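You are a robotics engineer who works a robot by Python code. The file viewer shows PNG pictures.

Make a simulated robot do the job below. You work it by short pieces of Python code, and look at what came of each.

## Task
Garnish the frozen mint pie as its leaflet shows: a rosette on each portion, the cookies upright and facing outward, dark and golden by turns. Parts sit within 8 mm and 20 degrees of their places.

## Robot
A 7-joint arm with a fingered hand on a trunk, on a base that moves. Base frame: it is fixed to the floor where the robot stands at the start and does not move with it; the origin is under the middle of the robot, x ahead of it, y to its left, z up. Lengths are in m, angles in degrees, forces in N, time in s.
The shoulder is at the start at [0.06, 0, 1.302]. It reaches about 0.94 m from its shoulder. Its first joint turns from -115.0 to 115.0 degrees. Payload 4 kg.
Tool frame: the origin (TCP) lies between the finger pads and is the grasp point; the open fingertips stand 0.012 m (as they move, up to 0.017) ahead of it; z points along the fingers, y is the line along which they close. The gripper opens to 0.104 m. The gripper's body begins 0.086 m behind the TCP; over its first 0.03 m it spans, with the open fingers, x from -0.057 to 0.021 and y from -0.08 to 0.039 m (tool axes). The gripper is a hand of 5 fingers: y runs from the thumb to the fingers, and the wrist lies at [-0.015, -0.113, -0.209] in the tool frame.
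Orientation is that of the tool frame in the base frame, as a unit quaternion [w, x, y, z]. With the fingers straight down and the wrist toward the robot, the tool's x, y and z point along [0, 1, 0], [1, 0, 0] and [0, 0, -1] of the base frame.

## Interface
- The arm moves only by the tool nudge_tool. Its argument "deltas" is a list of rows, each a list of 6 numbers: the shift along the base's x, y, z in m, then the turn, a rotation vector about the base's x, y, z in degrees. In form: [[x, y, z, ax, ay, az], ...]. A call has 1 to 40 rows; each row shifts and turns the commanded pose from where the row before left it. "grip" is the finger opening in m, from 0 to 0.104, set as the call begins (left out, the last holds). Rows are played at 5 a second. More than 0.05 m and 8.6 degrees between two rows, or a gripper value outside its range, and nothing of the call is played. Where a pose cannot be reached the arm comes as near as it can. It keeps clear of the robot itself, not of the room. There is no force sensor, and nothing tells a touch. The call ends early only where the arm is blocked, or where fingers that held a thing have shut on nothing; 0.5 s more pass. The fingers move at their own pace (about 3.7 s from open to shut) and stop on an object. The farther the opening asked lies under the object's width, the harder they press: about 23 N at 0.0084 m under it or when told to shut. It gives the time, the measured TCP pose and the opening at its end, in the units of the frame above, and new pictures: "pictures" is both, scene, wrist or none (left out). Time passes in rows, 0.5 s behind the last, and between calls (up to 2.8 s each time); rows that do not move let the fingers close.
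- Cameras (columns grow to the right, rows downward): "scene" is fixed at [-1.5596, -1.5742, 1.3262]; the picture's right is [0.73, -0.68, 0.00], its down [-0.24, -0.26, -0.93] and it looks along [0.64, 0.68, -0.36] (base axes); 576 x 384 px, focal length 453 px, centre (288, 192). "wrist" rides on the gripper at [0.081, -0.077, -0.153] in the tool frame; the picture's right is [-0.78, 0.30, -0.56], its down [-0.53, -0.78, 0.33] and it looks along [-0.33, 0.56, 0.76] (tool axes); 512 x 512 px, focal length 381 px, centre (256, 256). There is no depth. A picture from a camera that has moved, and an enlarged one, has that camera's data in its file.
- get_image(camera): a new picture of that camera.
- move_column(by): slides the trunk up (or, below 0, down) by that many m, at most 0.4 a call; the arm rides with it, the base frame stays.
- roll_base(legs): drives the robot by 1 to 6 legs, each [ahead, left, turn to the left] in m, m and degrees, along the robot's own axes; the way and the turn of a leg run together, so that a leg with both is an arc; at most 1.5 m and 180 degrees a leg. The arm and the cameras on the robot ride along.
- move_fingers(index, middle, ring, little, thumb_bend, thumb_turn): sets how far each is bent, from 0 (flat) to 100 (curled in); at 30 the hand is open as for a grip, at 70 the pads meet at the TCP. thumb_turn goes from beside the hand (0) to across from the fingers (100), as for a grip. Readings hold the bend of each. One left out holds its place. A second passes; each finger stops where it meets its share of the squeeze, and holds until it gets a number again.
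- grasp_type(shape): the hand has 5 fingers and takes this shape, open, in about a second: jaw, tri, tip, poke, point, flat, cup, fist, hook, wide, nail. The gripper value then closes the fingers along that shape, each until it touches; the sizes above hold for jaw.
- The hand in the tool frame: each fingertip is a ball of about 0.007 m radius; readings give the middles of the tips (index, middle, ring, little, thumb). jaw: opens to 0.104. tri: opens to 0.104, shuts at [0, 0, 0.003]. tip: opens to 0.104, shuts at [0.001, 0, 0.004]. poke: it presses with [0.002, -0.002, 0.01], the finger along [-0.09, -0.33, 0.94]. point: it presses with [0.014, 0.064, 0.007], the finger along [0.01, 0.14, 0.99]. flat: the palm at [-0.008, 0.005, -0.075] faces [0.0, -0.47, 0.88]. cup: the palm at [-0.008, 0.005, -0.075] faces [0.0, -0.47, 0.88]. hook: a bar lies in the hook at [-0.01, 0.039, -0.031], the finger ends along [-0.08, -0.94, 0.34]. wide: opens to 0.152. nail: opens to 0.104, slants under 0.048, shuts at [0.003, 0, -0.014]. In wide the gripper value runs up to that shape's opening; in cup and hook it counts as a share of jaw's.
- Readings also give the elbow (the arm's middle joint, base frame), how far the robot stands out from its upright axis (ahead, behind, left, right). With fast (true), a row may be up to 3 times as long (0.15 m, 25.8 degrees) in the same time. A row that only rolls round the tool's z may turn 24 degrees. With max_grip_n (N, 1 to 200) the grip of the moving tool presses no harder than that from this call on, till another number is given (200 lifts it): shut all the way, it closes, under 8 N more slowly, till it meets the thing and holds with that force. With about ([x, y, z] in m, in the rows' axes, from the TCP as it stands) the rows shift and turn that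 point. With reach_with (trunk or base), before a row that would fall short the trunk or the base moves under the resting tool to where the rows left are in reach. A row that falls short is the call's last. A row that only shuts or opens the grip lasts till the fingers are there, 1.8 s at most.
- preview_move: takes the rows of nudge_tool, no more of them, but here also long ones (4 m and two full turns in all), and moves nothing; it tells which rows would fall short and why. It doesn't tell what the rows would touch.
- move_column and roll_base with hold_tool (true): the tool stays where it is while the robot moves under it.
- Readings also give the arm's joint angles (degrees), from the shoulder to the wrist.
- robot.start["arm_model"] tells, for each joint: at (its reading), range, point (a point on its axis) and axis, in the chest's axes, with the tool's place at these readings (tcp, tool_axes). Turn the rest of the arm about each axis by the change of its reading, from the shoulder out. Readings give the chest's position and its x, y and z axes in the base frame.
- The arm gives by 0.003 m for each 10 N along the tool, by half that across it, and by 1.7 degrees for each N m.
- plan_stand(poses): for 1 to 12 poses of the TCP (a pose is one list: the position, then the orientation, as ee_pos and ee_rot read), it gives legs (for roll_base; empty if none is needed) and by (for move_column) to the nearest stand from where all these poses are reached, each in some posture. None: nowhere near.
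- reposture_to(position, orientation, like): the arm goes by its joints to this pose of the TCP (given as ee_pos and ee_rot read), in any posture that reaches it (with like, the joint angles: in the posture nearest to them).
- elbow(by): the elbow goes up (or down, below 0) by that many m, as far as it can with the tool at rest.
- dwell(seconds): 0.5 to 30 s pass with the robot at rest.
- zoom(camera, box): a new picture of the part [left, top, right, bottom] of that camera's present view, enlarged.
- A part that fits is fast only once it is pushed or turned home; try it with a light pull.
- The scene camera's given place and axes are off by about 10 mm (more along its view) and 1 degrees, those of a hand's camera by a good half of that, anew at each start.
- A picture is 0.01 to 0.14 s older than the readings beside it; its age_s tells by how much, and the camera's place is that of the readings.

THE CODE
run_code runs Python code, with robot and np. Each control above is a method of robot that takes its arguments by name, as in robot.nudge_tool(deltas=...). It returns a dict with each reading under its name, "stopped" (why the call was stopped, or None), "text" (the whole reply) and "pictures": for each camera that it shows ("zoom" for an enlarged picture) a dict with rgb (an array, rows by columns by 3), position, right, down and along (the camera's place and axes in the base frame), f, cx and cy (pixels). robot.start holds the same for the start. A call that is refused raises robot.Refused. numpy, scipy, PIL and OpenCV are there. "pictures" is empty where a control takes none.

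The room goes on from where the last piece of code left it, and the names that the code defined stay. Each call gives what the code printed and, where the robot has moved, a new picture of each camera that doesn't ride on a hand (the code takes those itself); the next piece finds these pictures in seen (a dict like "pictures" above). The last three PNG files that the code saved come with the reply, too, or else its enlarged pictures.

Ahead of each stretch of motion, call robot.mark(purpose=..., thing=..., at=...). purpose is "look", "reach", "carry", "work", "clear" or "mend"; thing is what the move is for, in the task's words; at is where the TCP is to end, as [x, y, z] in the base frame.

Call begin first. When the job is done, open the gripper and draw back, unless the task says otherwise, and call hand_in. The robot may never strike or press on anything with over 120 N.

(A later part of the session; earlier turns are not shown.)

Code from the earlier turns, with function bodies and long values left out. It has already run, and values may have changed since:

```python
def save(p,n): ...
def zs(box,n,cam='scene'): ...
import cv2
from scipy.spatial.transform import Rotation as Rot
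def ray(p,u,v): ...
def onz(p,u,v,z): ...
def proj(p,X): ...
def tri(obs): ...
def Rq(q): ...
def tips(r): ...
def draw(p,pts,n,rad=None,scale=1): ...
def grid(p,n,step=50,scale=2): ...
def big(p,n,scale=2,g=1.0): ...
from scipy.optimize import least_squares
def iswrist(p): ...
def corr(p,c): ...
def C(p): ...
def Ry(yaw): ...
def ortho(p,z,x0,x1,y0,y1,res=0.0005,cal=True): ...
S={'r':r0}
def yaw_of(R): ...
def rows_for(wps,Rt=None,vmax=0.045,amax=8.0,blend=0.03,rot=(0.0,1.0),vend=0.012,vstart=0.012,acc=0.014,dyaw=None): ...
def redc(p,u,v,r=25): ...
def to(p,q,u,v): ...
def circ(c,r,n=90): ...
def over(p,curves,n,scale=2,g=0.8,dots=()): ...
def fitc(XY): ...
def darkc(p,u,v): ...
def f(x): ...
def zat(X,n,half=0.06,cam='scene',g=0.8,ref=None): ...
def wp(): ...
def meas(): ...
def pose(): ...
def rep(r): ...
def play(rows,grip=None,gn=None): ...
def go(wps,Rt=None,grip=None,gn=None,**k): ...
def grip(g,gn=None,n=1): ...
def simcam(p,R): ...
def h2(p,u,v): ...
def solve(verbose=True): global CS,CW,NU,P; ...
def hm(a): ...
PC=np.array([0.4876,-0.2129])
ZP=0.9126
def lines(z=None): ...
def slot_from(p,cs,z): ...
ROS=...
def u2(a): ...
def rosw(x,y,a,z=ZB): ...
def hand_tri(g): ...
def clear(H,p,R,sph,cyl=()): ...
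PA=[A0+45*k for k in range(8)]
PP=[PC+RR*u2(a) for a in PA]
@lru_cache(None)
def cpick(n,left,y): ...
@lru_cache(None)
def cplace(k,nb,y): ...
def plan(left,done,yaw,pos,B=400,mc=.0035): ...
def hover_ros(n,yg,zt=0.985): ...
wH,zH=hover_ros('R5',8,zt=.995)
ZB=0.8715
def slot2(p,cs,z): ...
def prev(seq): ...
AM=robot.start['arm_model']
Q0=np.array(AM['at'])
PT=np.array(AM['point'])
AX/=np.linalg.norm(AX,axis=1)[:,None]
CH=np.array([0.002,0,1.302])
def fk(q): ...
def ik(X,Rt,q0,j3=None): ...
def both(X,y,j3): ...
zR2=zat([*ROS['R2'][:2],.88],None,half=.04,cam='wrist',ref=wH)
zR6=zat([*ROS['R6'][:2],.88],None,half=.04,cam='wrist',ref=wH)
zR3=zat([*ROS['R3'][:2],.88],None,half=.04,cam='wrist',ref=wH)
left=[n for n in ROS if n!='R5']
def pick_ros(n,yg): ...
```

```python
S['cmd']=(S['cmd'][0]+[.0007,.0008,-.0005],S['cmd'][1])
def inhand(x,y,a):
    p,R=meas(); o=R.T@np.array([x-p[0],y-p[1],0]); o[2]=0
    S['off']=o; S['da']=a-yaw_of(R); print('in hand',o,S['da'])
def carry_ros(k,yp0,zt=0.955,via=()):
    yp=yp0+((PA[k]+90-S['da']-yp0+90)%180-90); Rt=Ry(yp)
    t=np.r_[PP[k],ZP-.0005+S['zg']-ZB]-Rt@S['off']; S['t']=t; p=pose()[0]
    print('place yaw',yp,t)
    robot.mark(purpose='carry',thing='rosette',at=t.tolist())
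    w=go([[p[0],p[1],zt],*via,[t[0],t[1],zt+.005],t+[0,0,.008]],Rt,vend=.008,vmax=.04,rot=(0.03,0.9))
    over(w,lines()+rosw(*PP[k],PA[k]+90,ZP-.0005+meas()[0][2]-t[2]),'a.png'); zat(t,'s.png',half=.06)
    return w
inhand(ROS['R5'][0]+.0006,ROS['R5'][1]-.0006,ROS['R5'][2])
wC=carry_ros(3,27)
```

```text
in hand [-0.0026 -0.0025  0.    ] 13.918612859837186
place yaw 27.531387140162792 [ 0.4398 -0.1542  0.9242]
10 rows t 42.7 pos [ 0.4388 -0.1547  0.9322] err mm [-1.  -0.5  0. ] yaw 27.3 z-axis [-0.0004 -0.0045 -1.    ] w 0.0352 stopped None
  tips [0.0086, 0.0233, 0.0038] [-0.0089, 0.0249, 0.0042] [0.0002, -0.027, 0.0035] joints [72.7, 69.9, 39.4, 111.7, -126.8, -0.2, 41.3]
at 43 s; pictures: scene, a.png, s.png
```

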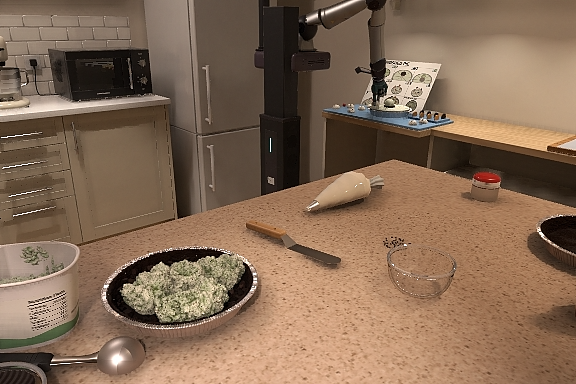

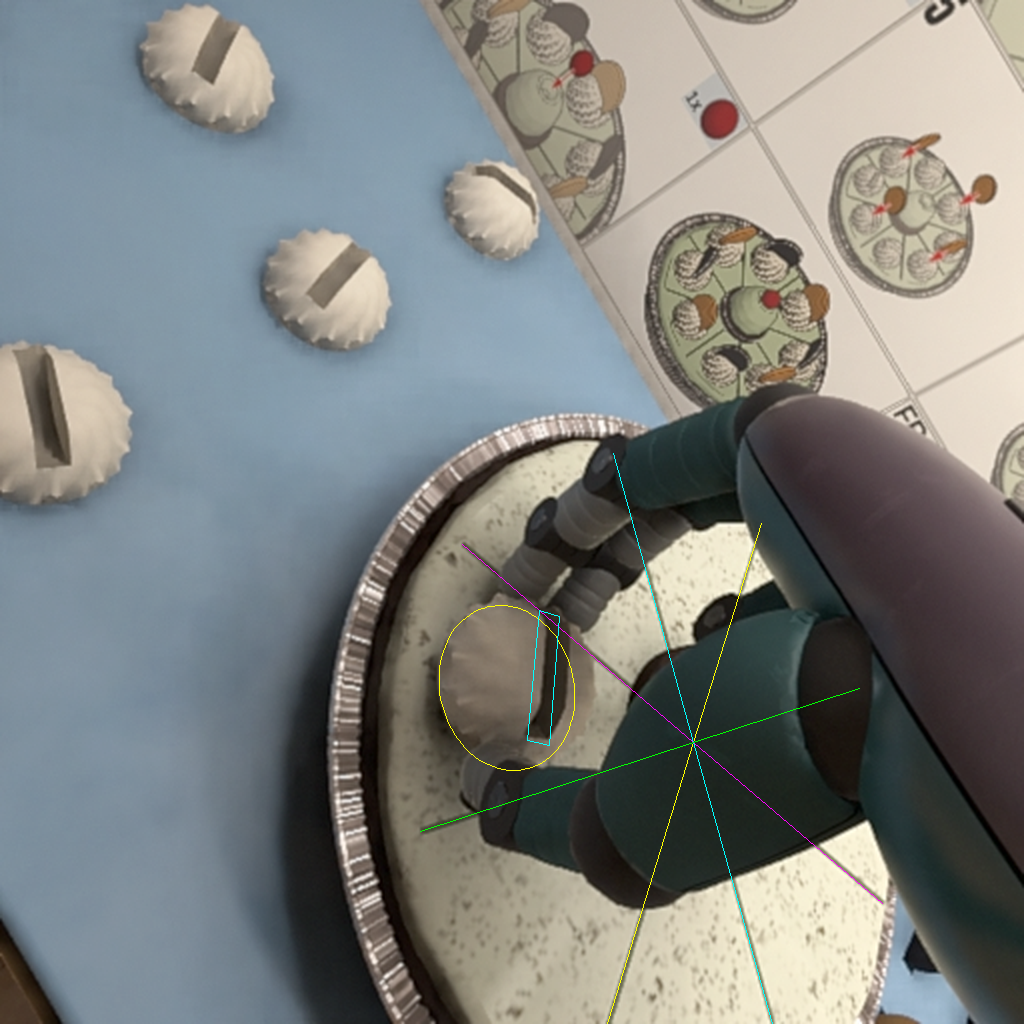

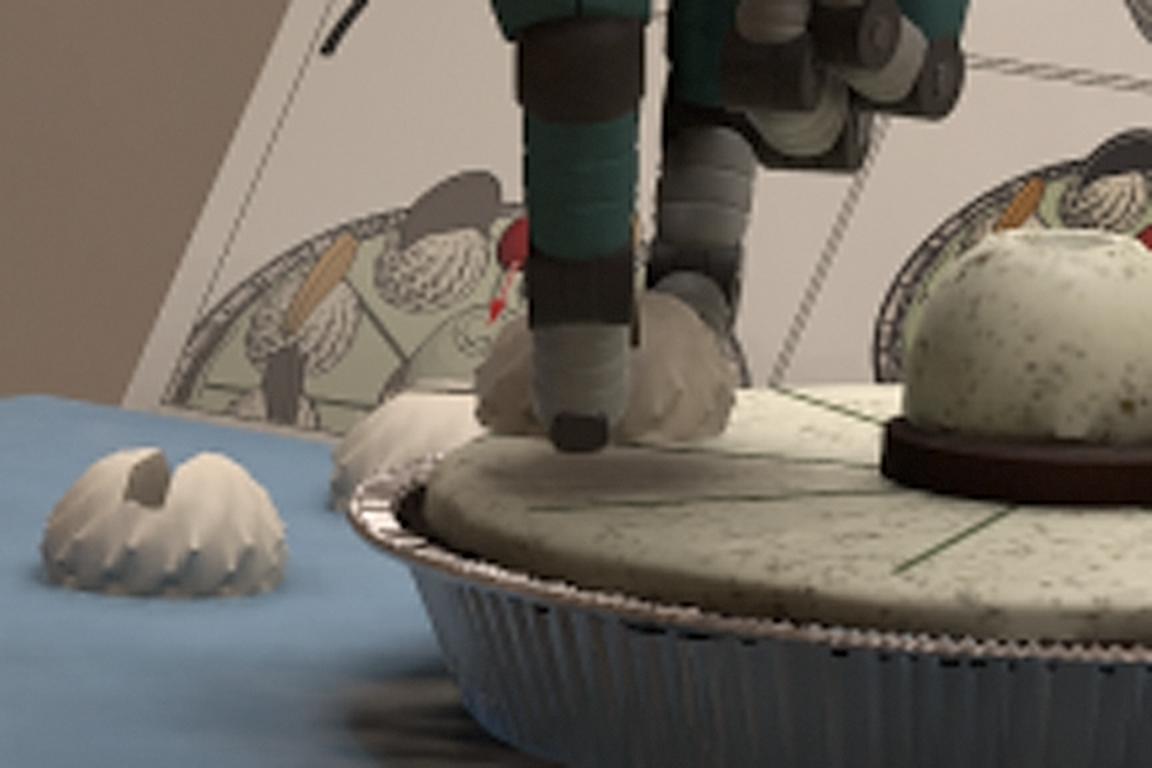

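```python
ROS['R4']=slot2(wC,[(14,347),(47,347),(70,465),(36,468)],ZB+.015)
ROS['R3']=slot2(wC,[(307,296),(323,308),(371,253),(354,241)],ZB+.015)
def set_ros(d=(0,0,0),g=0.055):
    t=S['t']+np.array(d)
    go([t],pose()[1],vend=.005,vmax=.006)
    robot.mark(purpose='clear',thing='rosette',at=(t+[0,0,.04]).tolist())
    return grip(g)
wS=set_ros((.0008,.0008,0),0.056)
over(wS,lines()+rosw(*PP[3],PA[3]+90,ZP-.0005),'a.png')
p=pose()[0]
b=plan(left,[3],27,PP[3],B=800,mc=.002); print(b[0]); [print('  ',x) for x in b[5]]
wU=go([p+[0,0,.065]],pose()[1],vend=.03)
over(wU,lines()+rosw(*PP[3],PA[3]+90,ZP-.0005),'b.png')
```

```text
slot [ 0.3926 -0.0343] 68.8 [0.0324 0.0071]
slot [ 0.4948 -0.0253] 23.1 [0.0327 0.0064]
2 rows t 43.6 pos [ 0.4407 -0.1545  0.9248] err mm [ 0.1 -1.1  0.6] yaw 27.3 z-axis [-0.0004 -0.0045 -1.    ] w 0.0352 stopped None
  tips [0.0086, 0.0233, 0.0038] [-0.0089, 0.0249, 0.0042] [0.0002, -0.027, 0.0035] joints [73.0, 71.7, 39.8, 111.0, -127.2, 0.8, 40.6]
1 rows t 45.3 pos [ 0.4406 -0.1547  0.9247] err mm [-0.  -1.3  0.5] yaw 27.3 z-axis [-0.0004 -0.0045 -1.    ] w 0.0536 stopped None
  tips [0.0094, 0.0352, 0.0035] [-0.0087, 0.0348, 0.003] [0.0005, -0.0324, 0.0029] joints [73.0, 71.7, 39.9, 111.0, -127.2, 0.9, 40.6]
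160.21709361456632
   ('R3', 2, -3, -30, 13.4, 11.3)
   ('R6', 1, -49, -85, 11.8, 9.9)
   ('R1', 0, -80, -115, 22.2, 8.4)
   ('R4', 4, -78, -60, 13.8, 15.4)
   ('R2', 7, -21, -20, 26.2, 9.6)
   ('R8', 6, -30, -40, 11.1, 9.2)
   ('R7', 5, -60, -115, 98.2, 7.5)
4 rows t 46.6 pos [ 0.4403 -0.1543  0.9898] err mm [-0.3 -0.9  0.6] yaw 27.3 z-axis [-0.0004 -0.0045 -1.    ] w 0.055 stopped None
  tips [0.0094, 0.0352, 0.0035] [-0.0087, 0.0348, 0.003] [0.0, -0.036, 0.0034] joints [68.4, 56.5, 35.9, 115.5, -121.3, -7.6, 45.5]
at 47 s; pictures: scene, a.png, b.png
```

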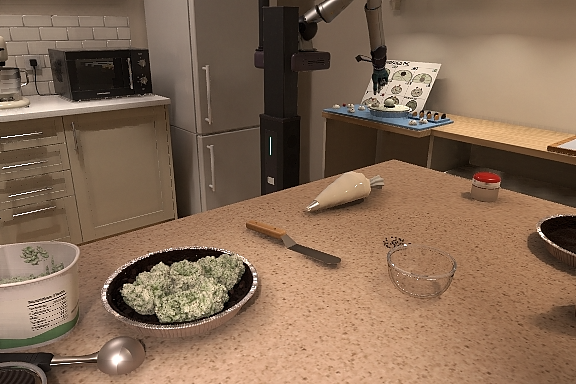

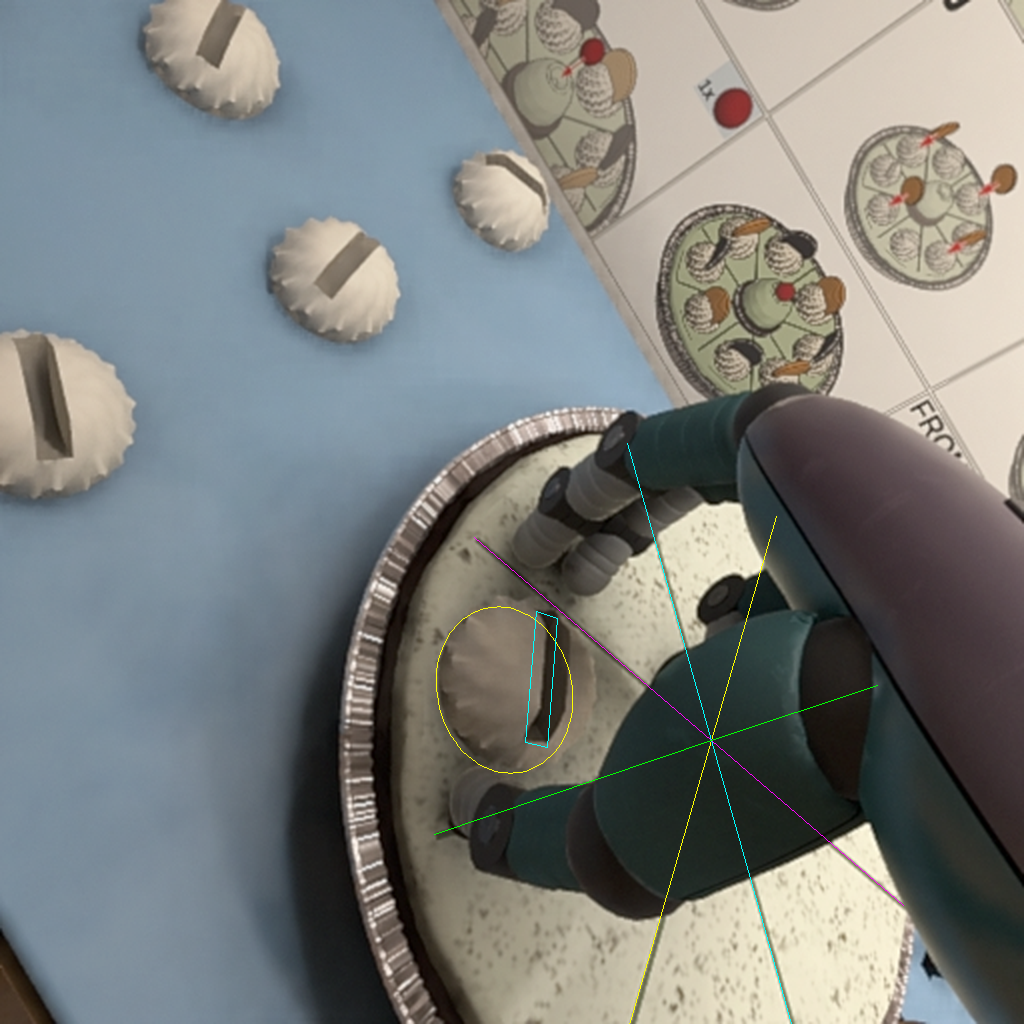

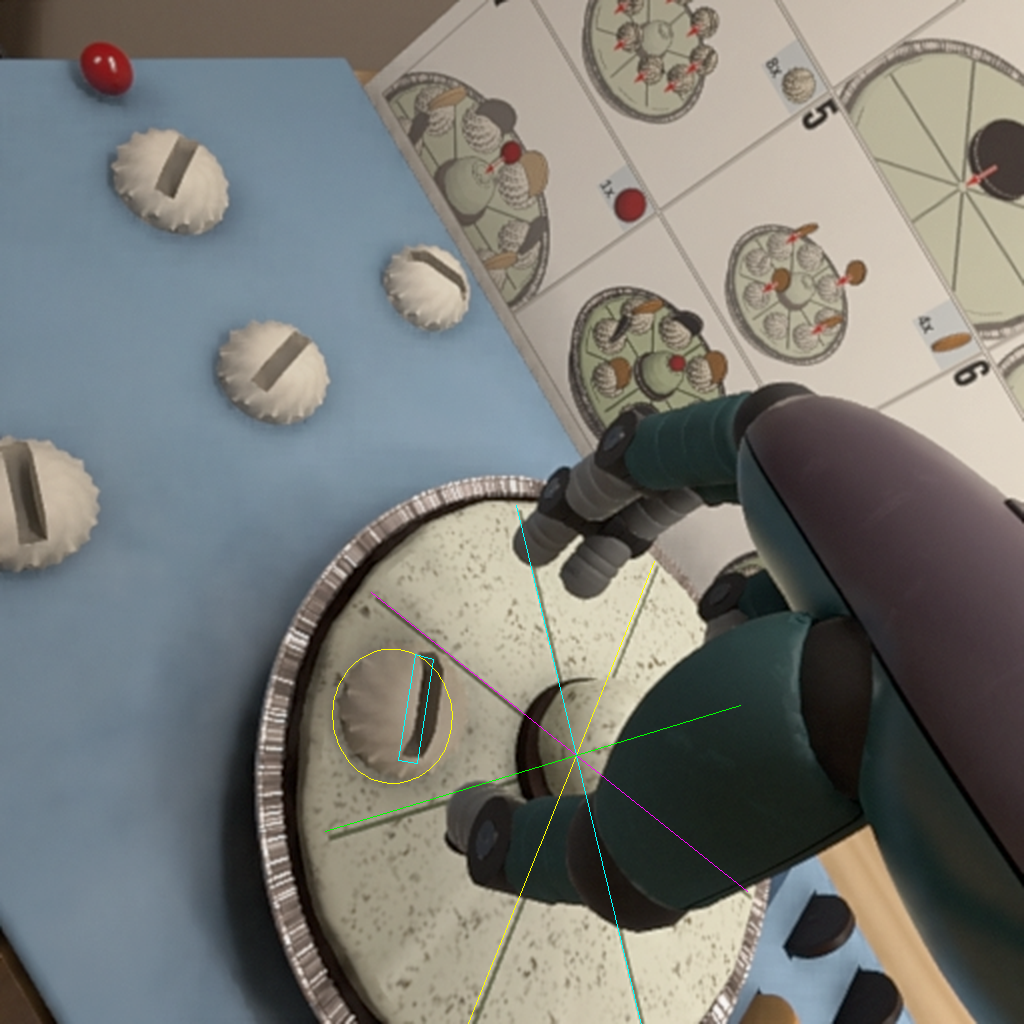

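```python
PLAN=list(b[5]); DONE=[3]; del ROS['R5']
seq=[]
for n,k,yg,yp,_,_ in PLAN: seq+=[([*ROS[n][:2],.89],yg),([*PP[k],.93],yp)]
prev(seq)
X=np.array([*ROS['R3'][:2],.965]); q1,e=ik(X,Ry(-3),[20,60,15,110,0,-35,0],15); print(q1,e)
q0=np.array(S['r']['joint angles'])
for t in np.linspace(0,1,9):
    p,R,_=fk(q0+(q1-q0)*t); print(p,R[:,2],yaw_of(R))
```

```text
every row is in reach
fingertips at the last pose, as now bent (base frame): [[0.426, -0.298, 0.926], [0.409, -0.29, 0.927], [0.413, -0.245, 0.986], [0.403, -0.24, 0.992], [0.448, -0.229, 0.927]]
[ 19.9449  52.8875  15.     120.566   10.0796 -29.5661 -22.1468] 6.374900607397649e-10
[ 0.4401 -0.1538  0.9899] [ 0.0027 -0.002  -1.    ] 27.310313228410454
[ 0.4486 -0.1149  0.989 ] [-0.0163  0.0816 -0.9965] 25.79326856261708
[ 0.4586 -0.0819  0.9889] [-0.0225  0.1457 -0.9891] 23.359191041228684
[ 0.4695 -0.0554  0.9881] [-0.0177  0.1865 -0.9823] 20.1047229148491
[ 0.4803 -0.0358  0.9859] [-0.0055  0.2014 -0.9795] 16.188207390405957
[ 0.4897 -0.0235  0.982 ] [ 0.0087  0.1889 -0.982 ] 11.78609848566748
[ 0.4962 -0.0181  0.9766] [ 0.0186  0.1491 -0.9886] 7.055421987685312
[ 0.4984 -0.0191  0.9705] [ 0.0176  0.0845 -0.9963] 2.1083643318486565
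[ 0.4948 -0.0253  0.965 ] [ 0. -0. -1.] -2.9999510122878914
at 47 s; pictures: scene
```

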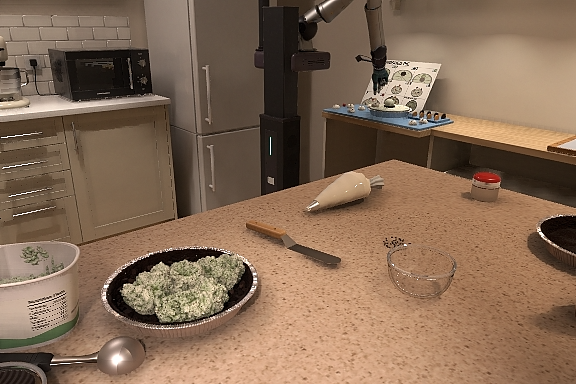

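```python
def quat(R):
    q=Rot.from_matrix(R).as_quat(); return [float(q[3]),float(q[0]),float(q[1]),float(q[2])]
robot.mark(purpose='reach',thing='rosette',at=[*map(float,ROS['R3'][:2]),ZB+.0135])
r=robot.reposture_to(position=X.tolist(),orientation=quat(Ry(-3)),like=q1.tolist())
S['cmd']=(X.copy(),Ry(-3)); rep(r)
assert np.linalg.norm(meas()[0]-X)<.005
x,y,a=ROS['R3']
wH=go([[x,y,.916]],Ry(-3))
zH=zat([x,y,ZB+.01],None,half=.04,cam='wrist',ref=wH); over(zH,rosw(x,y,a),'h.png',g=.8)
```

```text
t 50.2 pos [ 0.496  -0.0254  0.9649] err mm [ 1.2 -0.1 -0.1] yaw -3.2 z-axis [-0.0015 -0.0042 -1.    ] w 0.055 stopped None
  tips [0.0094, 0.0352, 0.0035] [-0.0087, 0.0348, 0.003] [0.0, -0.036, 0.0034] joints [18.6, 52.5, 13.5, 120.7, 8.9, -29.5, -20.0]
4 rows t 51.5 pos [ 0.4961 -0.0237  0.9144] err mm [ 1.3  1.6 -1.6] yaw -3.2 z-axis [-0.0015 -0.0042 -1.    ] w 0.055 stopped None
  tips [0.0094, 0.0352, 0.0035] [-0.0087, 0.0348, 0.003] [0.0, -0.036, 0.0034] joints [18.3, 61.8, 12.8, 116.7, 6.7, -34.6, -19.6]
at 52 s; pictures: scene, h.png
```

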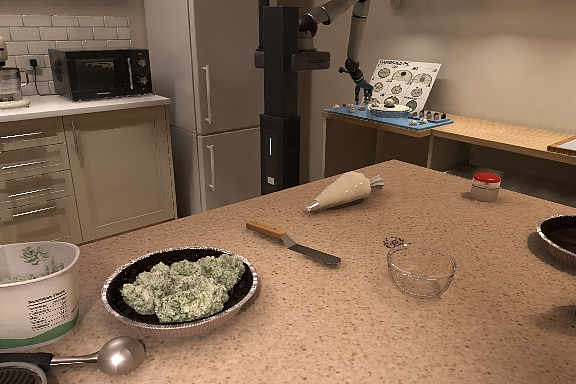

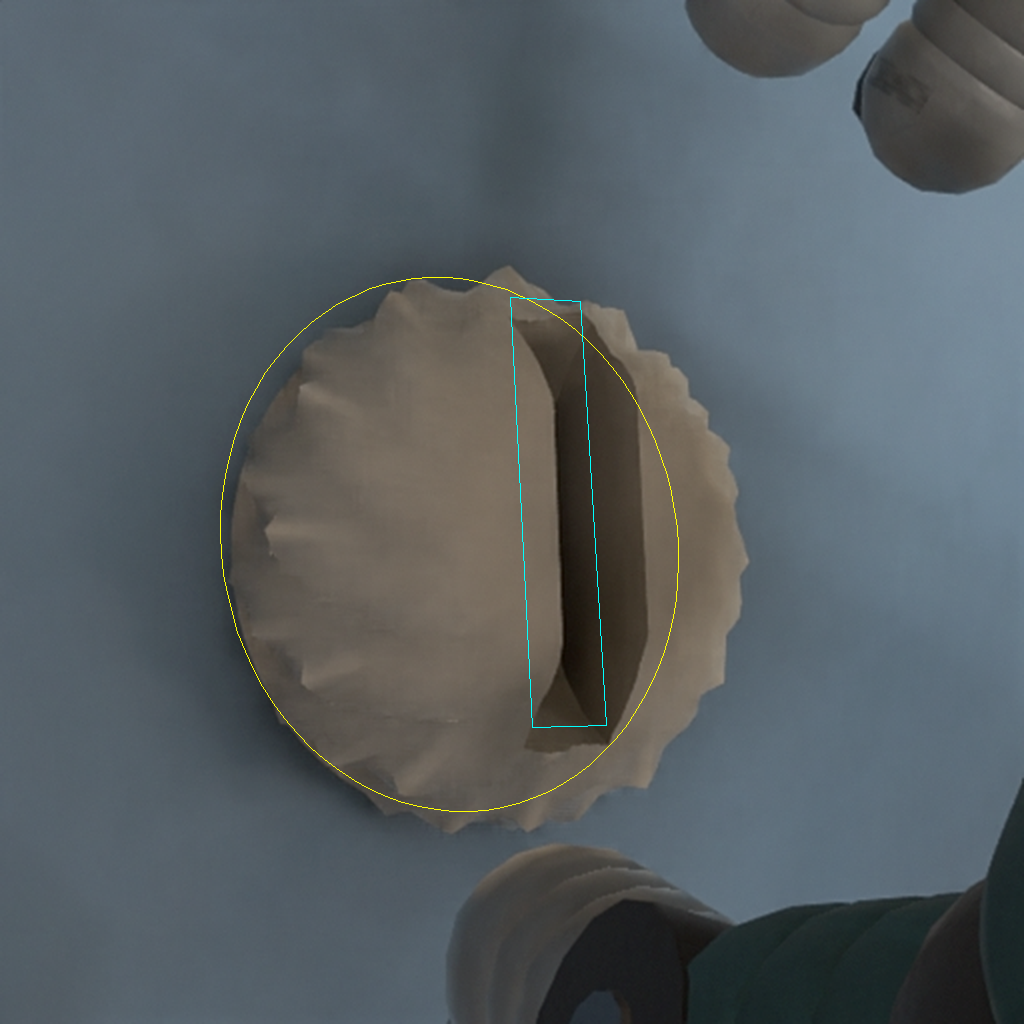

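```python
ROS['R3']=slot2(zH,[(511,319),(580,313),(610,743),(524,747)],ZB+.015)
S['cmd']=(S['cmd'][0]+[.0005,.0004,-.0005],S['cmd'][1])
S['k']=2
wG,zG=pick_ros('R3',-3)
```

```text
slot [ 0.4939 -0.0261] 22.5 [0.0322 0.007 ]
4 rows t 52.7 pos [ 0.4951 -0.0251  0.886 ] err mm [0.2 1.  1.2] yaw -3.2 z-axis [-0.0015 -0.0042 -1.    ] w 0.055 stopped None
  tips [0.0094, 0.0352, 0.0035] [-0.0087, 0.0348, 0.003] [0.0, -0.036, 0.0034] joints [19.6, 67.2, 13.6, 113.9, 5.9, -37.0, -21.2]
1 rows t 54.6 pos [ 0.4944 -0.0263  0.8855] err mm [-0.5 -0.2  0.7] yaw -3.2 z-axis [-0.0015 -0.0042 -1.    ] w 0.0362 stopped None
  tips [0.0083, 0.0239, 0.0039] [-0.0089, 0.0242, 0.0026] [0.0006, -0.0269, 0.0026] joints [19.7, 67.4, 13.5, 113.8, 5.8, -37.0, -21.1]
4 rows t 56.0 pos [ 0.4945 -0.0259  0.9212] err mm [-0.4  0.2  1.2] yaw -3.2 z-axis [-0.0015 -0.0042 -1.    ] w 0.0333 stopped None
  tips [0.0083, 0.0239, 0.0039] [-0.0092, 0.0238, 0.0036] [0.0005, -0.0259, 0.003] joints [19.5, 61.0, 13.8, 117.3, 7.2, -34.2, -21.0]
at 56 s; pictures: scene, h.png, s.png
```

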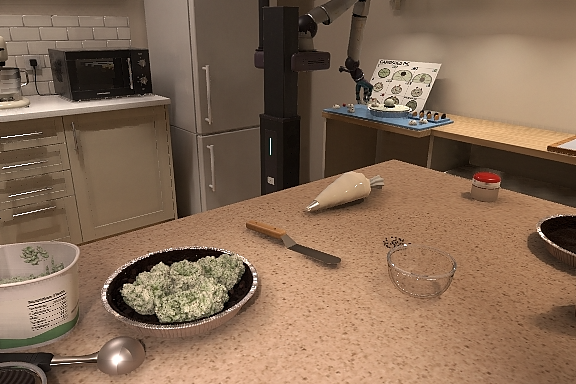

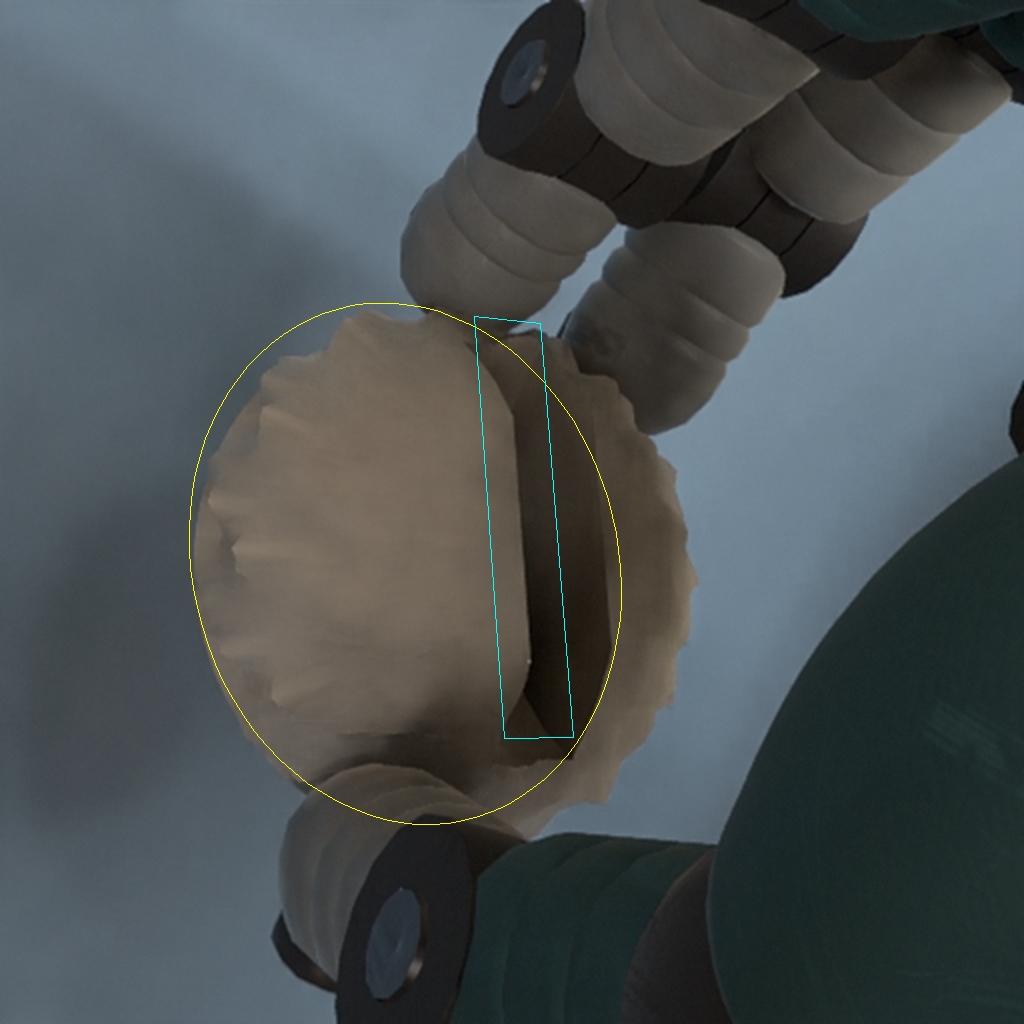

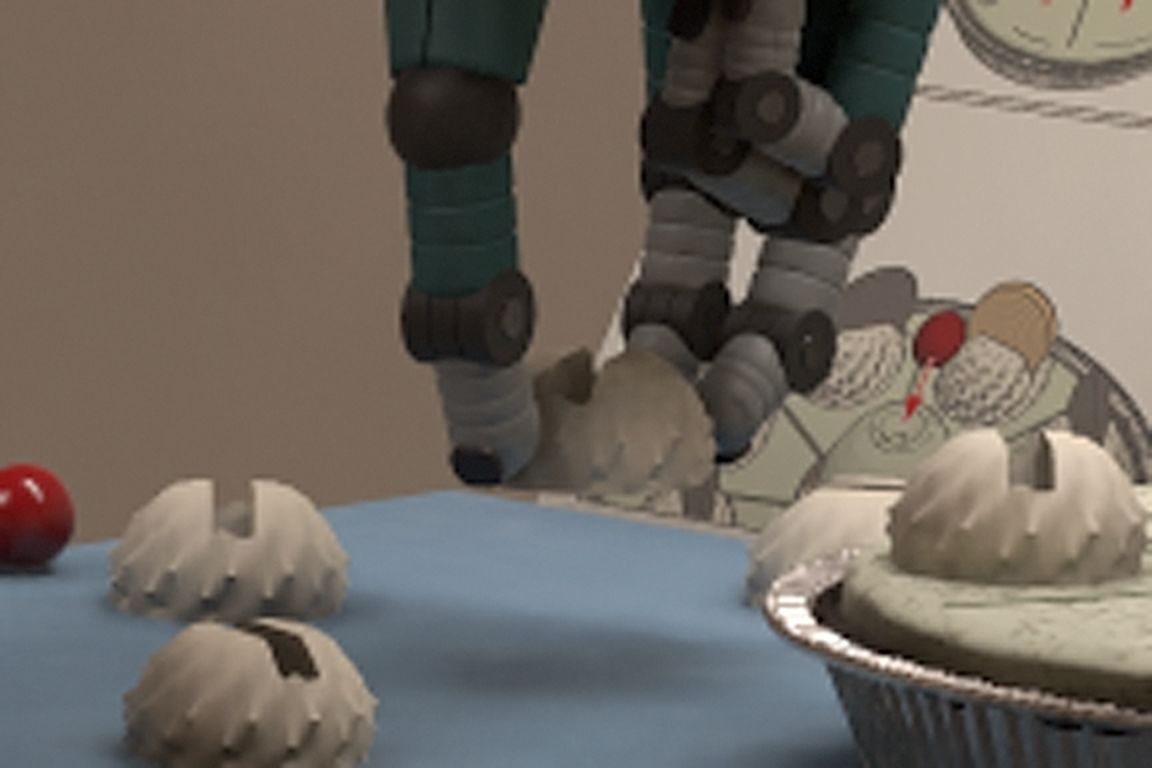

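```python
def held(cs): inhand(*slot2(zG,cs,ZB+.015+meas()[0][2]-S['zg']))
held([(465,343),(535,340),(573,760),(493,765)])
wC=carry_ros(2,-30,zt=.950)
```

```text
slot [ 0.4919 -0.0259] 22.6 [0.0319 0.0071]
in hand [-0.0002 -0.0026  0.    ] 25.730901477159208
place yaw -29.280901477159205 [ 0.4945 -0.1405  0.9261]
8 rows t 58.1 pos [ 0.4931 -0.1403  0.9353] err mm [-1.4  0.2  1.2] yaw -29.1 z-axis [ 0.0003 -0.0045 -1.    ] w 0.0335 stopped None
  tips [0.0083, 0.0239, 0.0039] [-0.0092, 0.0238, 0.0036] [0.0005, -0.0259, 0.003] joints [23.4, 57.6, 7.3, 115.3, 21.2, -31.7, -14.4]
at 58 s; pictures: scene, a.png, s.png
```

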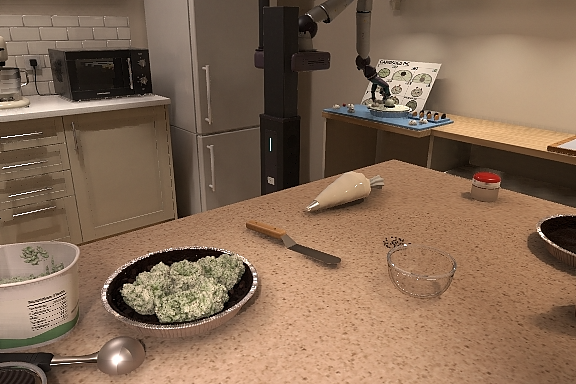

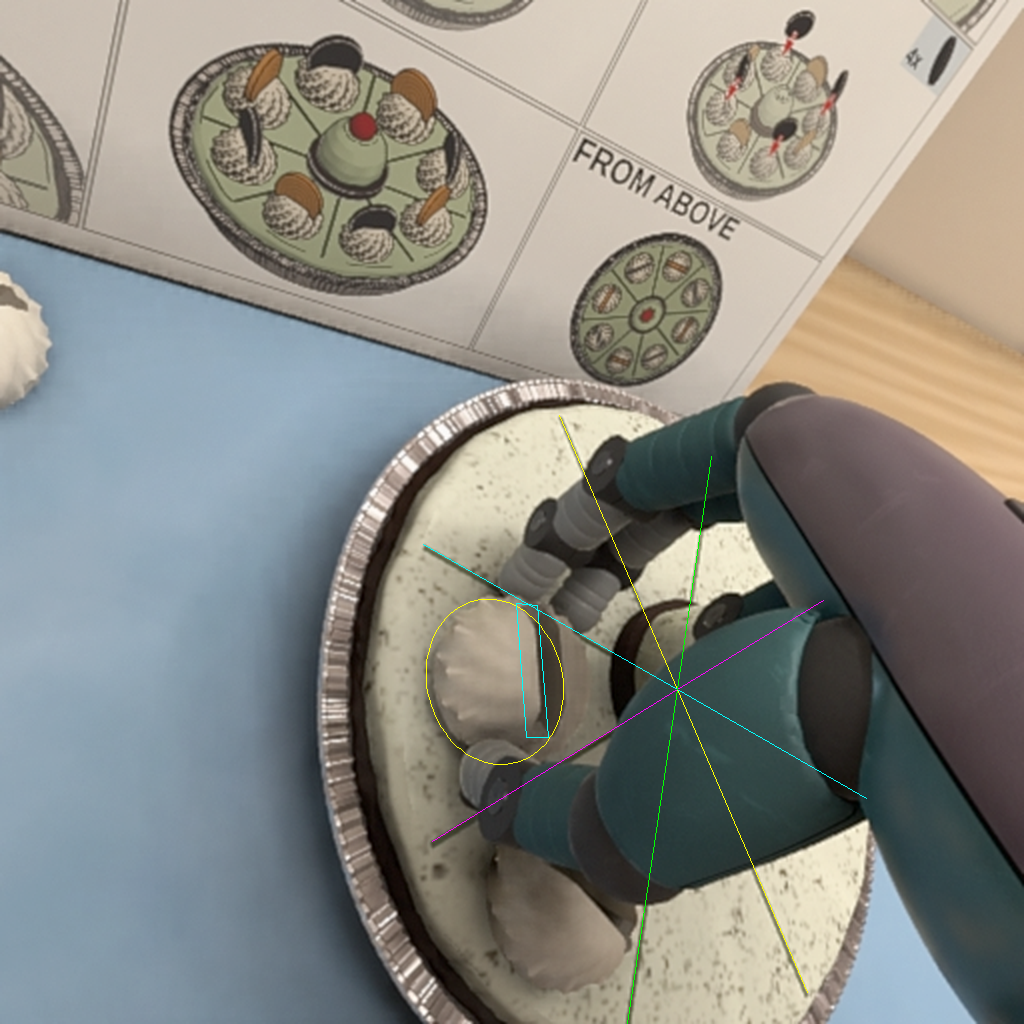

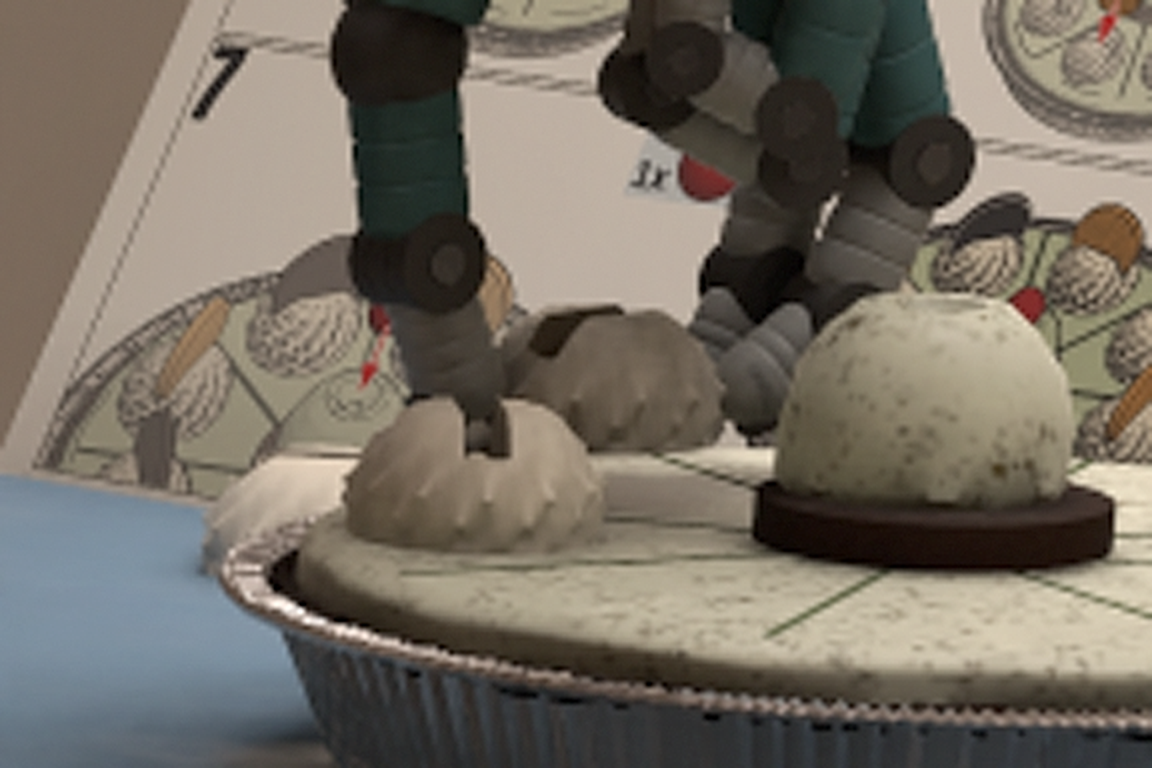

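```python
def finish_ros(n,k,d,g=.055):
    wS=set_ros(d,g); over(wS,lines()+rosw(*PP[k],PA[k]+90,ZP-.0005),'a.png'); DONE.append(k); del ROS[n]; return wS
finish_ros('R3',2,(.001,.0005,-.001))
wH,zH=hover_ros('R6',-49,zt=.975)
zat([*PC,.93],'s.png',half=.085);
```

```text
2 rows t 58.9 pos [ 0.4945 -0.1402  0.9274] err mm [-1.  -0.2  2.3] yaw -29.1 z-axis [ 0.0003 -0.0045 -1.    ] w 0.0337 stopped None
  tips [0.0083, 0.0239, 0.0039] [-0.0092, 0.0238, 0.0036] [0.0005, -0.0259, 0.003] joints [23.3, 59.2, 7.3, 114.3, 20.9, -32.4, -14.2]
1 rows t 60.4 pos [ 0.4942 -0.14    0.9272] err mm [-1.3 -0.   2.1] yaw -29.1 z-axis [ 0.0003 -0.0045 -1.    ] w 0.0561 stopped None
  tips [0.0095, 0.0349, 0.004] [-0.0088, 0.0339, 0.0037] [-0.0001, -0.0361, 0.0031] joints [23.3, 59.2, 7.3, 114.3, 20.8, -32.4, -14.2]
11 rows t 63.7 pos [0.4216 0.0953 0.9171] err mm [0.5 0.  1.1] yaw -49.0 z-axis [ 0.0014 -0.0037 -1.    ] w 0.0561 stopped None
  tips [0.0095, 0.0349, 0.004] [-0.0088, 0.0339, 0.0037] [-0.0001, -0.0361, 0.0031] joints [-15.6, 62.3, 16.8, 116.7, 78.2, -51.1, -8.1]
at 64 s; pictures: scene, a.png, h.png, s.png
```

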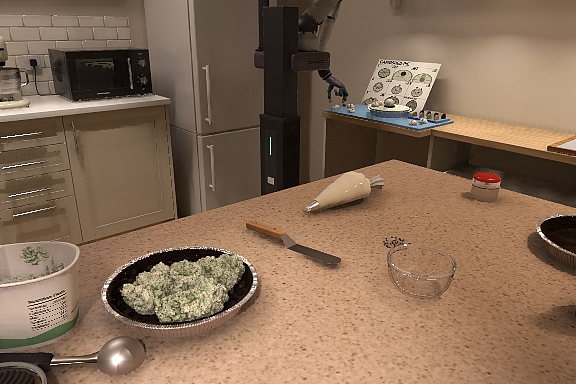

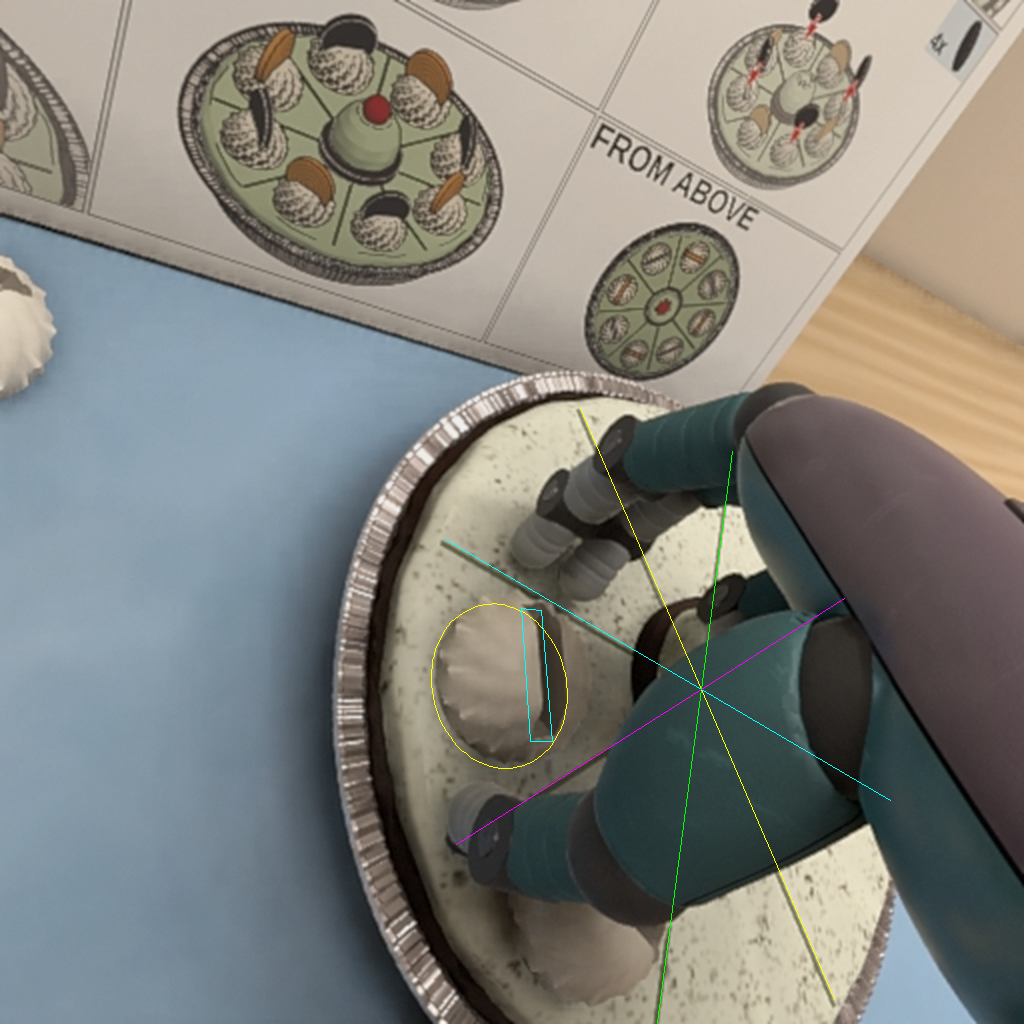

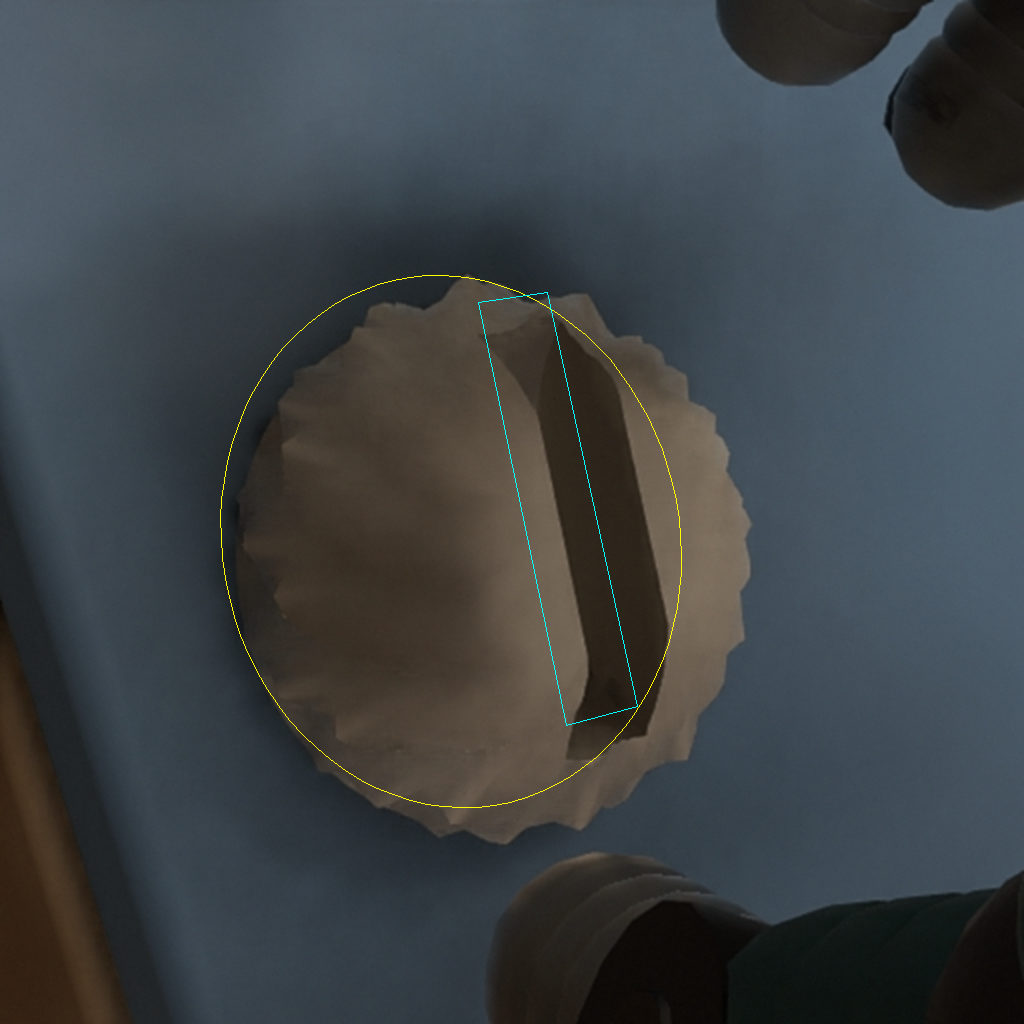

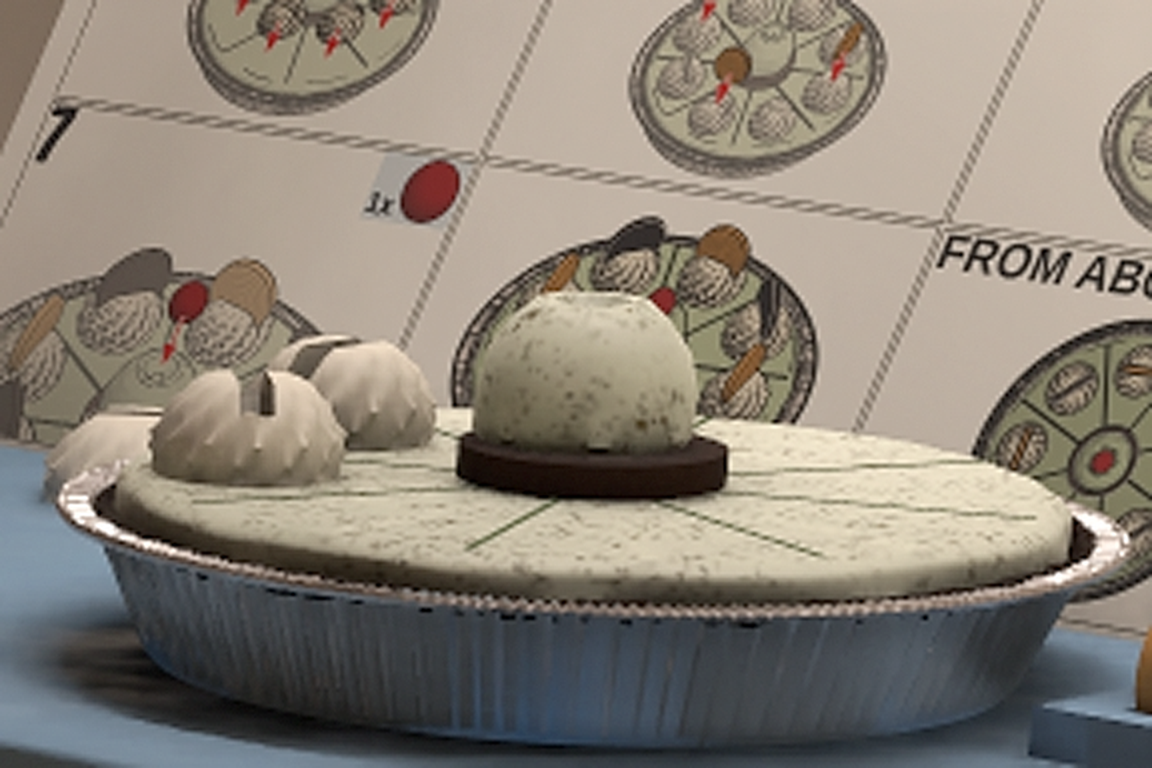

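```python
ROS['R6']=slot2(zH,[(477,333),(551,313),(648,737),(566,759)],ZB+.015)
S['cmd']=(S['cmd'][0]+[-.0003,0,.0005],S['cmd'][1])
S['k']=1
wG,zG=pick_ros('R6',-49)
```

```text
slot [0.419  0.0955] 167.9 [0.0325 0.0072]
4 rows t 65.0 pos [0.4213 0.093  0.8851] err mm [ 1.7 -1.7  0.3] yaw -49.0 z-axis [ 0.0014 -0.0037 -1.    ] w 0.0561 stopped None
  tips [0.0095, 0.0349, 0.004] [-0.0088, 0.0339, 0.0037] [-0.0001, -0.0361, 0.0031] joints [-16.4, 67.8, 15.4, 113.9, 74.8, -51.1, -4.5]
1 rows t 66.8 pos [0.4213 0.0929 0.8852] err mm [ 1.7 -1.8  0.4] yaw -49.0 z-axis [ 0.0033 -0.003  -1.    ] w 0.034 stopped None
  tips [0.0091, 0.0223, 0.0037] [-0.0084, 0.0216, 0.0049] [-0.0003, -0.0274, 0.0028] joints [-16.3, 67.8, 15.4, 113.9, 74.7, -51.1, -4.5]
4 rows t 68.1 pos [0.4184 0.0931 0.9196] err mm [-1.2 -1.6 -0.4] yaw -49.0 z-axis [ 0.0033 -0.003  -1.    ] w 0.0341 stopped None
  tips [0.0091, 0.0223, 0.0037] [-0.0084, 0.0216, 0.0049] [-0.0012, -0.0275, 0.0026] joints [-15.7, 61.9, 16.7, 117.1, 78.3, -51.0, -8.0]
at 68 s; pictures: scene, h.png, s.png
```

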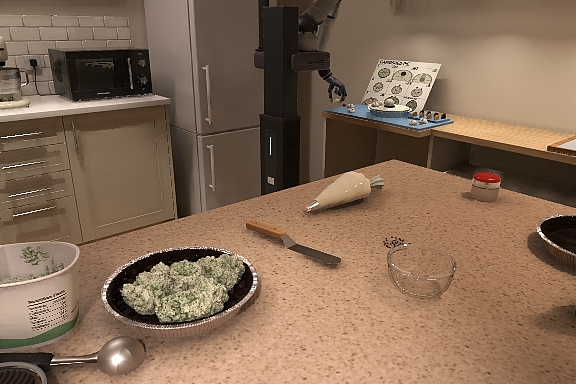

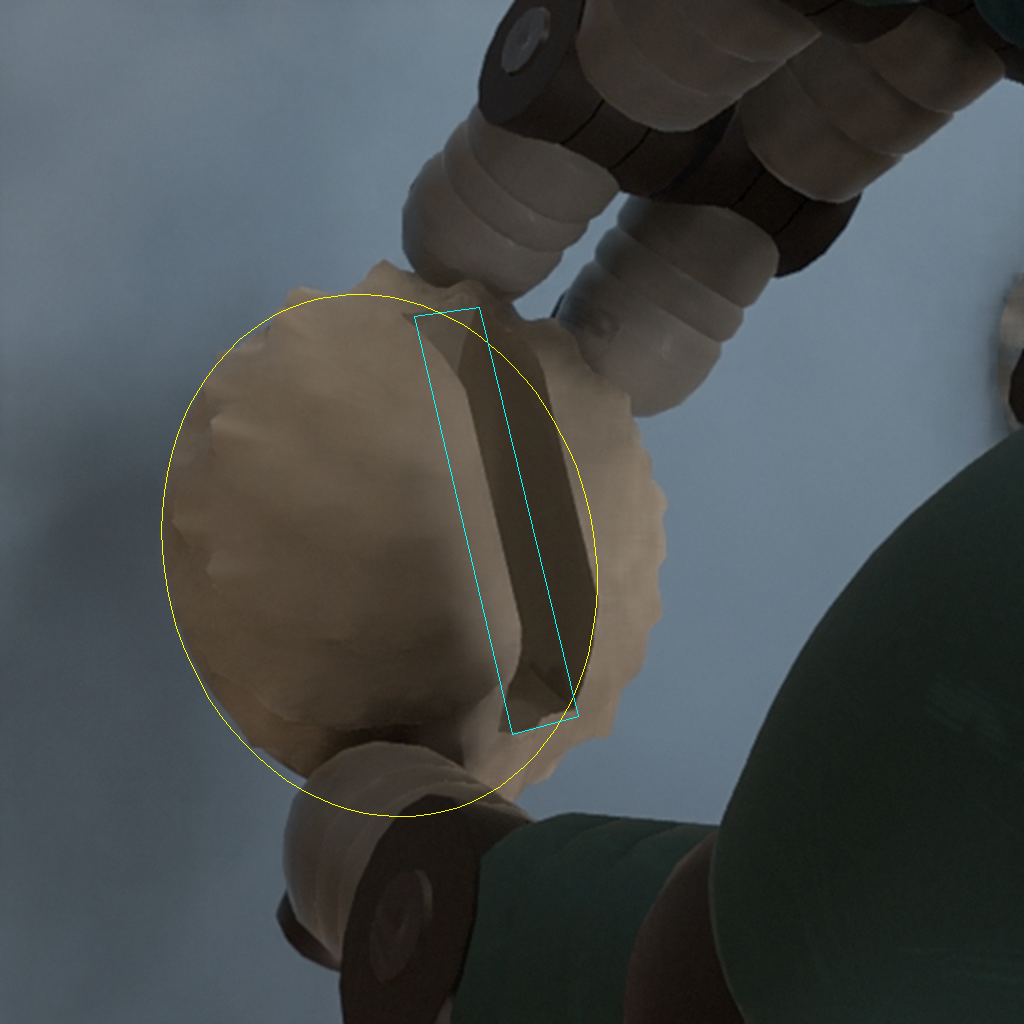

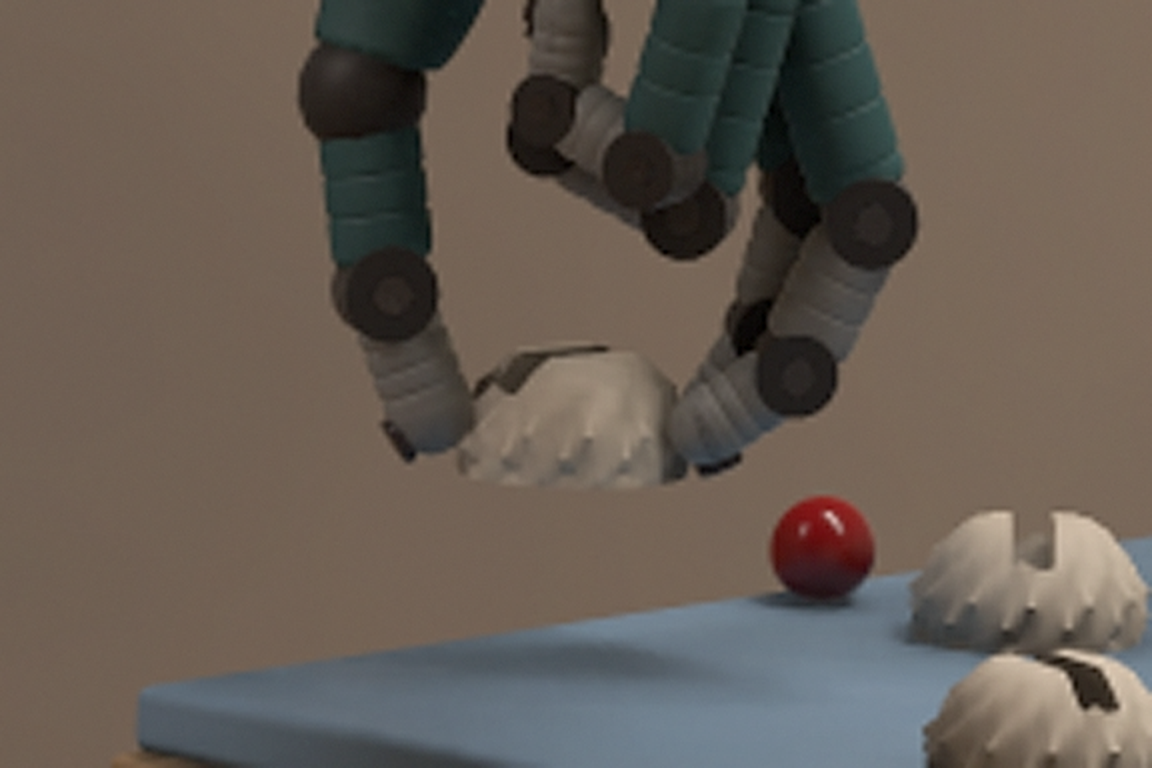

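```python
held([(402,312),(476,303),(577,708),(499,732)])
wC=carry_ros(1,-85,zt=.968)
```

```text
slot [0.4196 0.0961] 168.0 [0.0319 0.0074]
in hand [ 0.0029 -0.0015  0.    ] 217.04023608966293
place yaw -85.59023608966294 [ 0.5401 -0.1658  0.9258]
13 rows t 71.8 pos [ 0.5406 -0.167   0.9348] err mm [ 0.5 -1.2  1. ] yaw -85.6 z-axis [-0.002  -0.0001 -1.    ] w 0.0336 stopped None
  tips [0.0091, 0.0223, 0.0037] [-0.0084, 0.0216, 0.0049] [-0.0004, -0.027, 0.0039] joints [13.9, 63.3, 9.2, 92.3, 103.1, -45.3, -37.8]
at 72 s; pictures: scene, a.png, s.png
```

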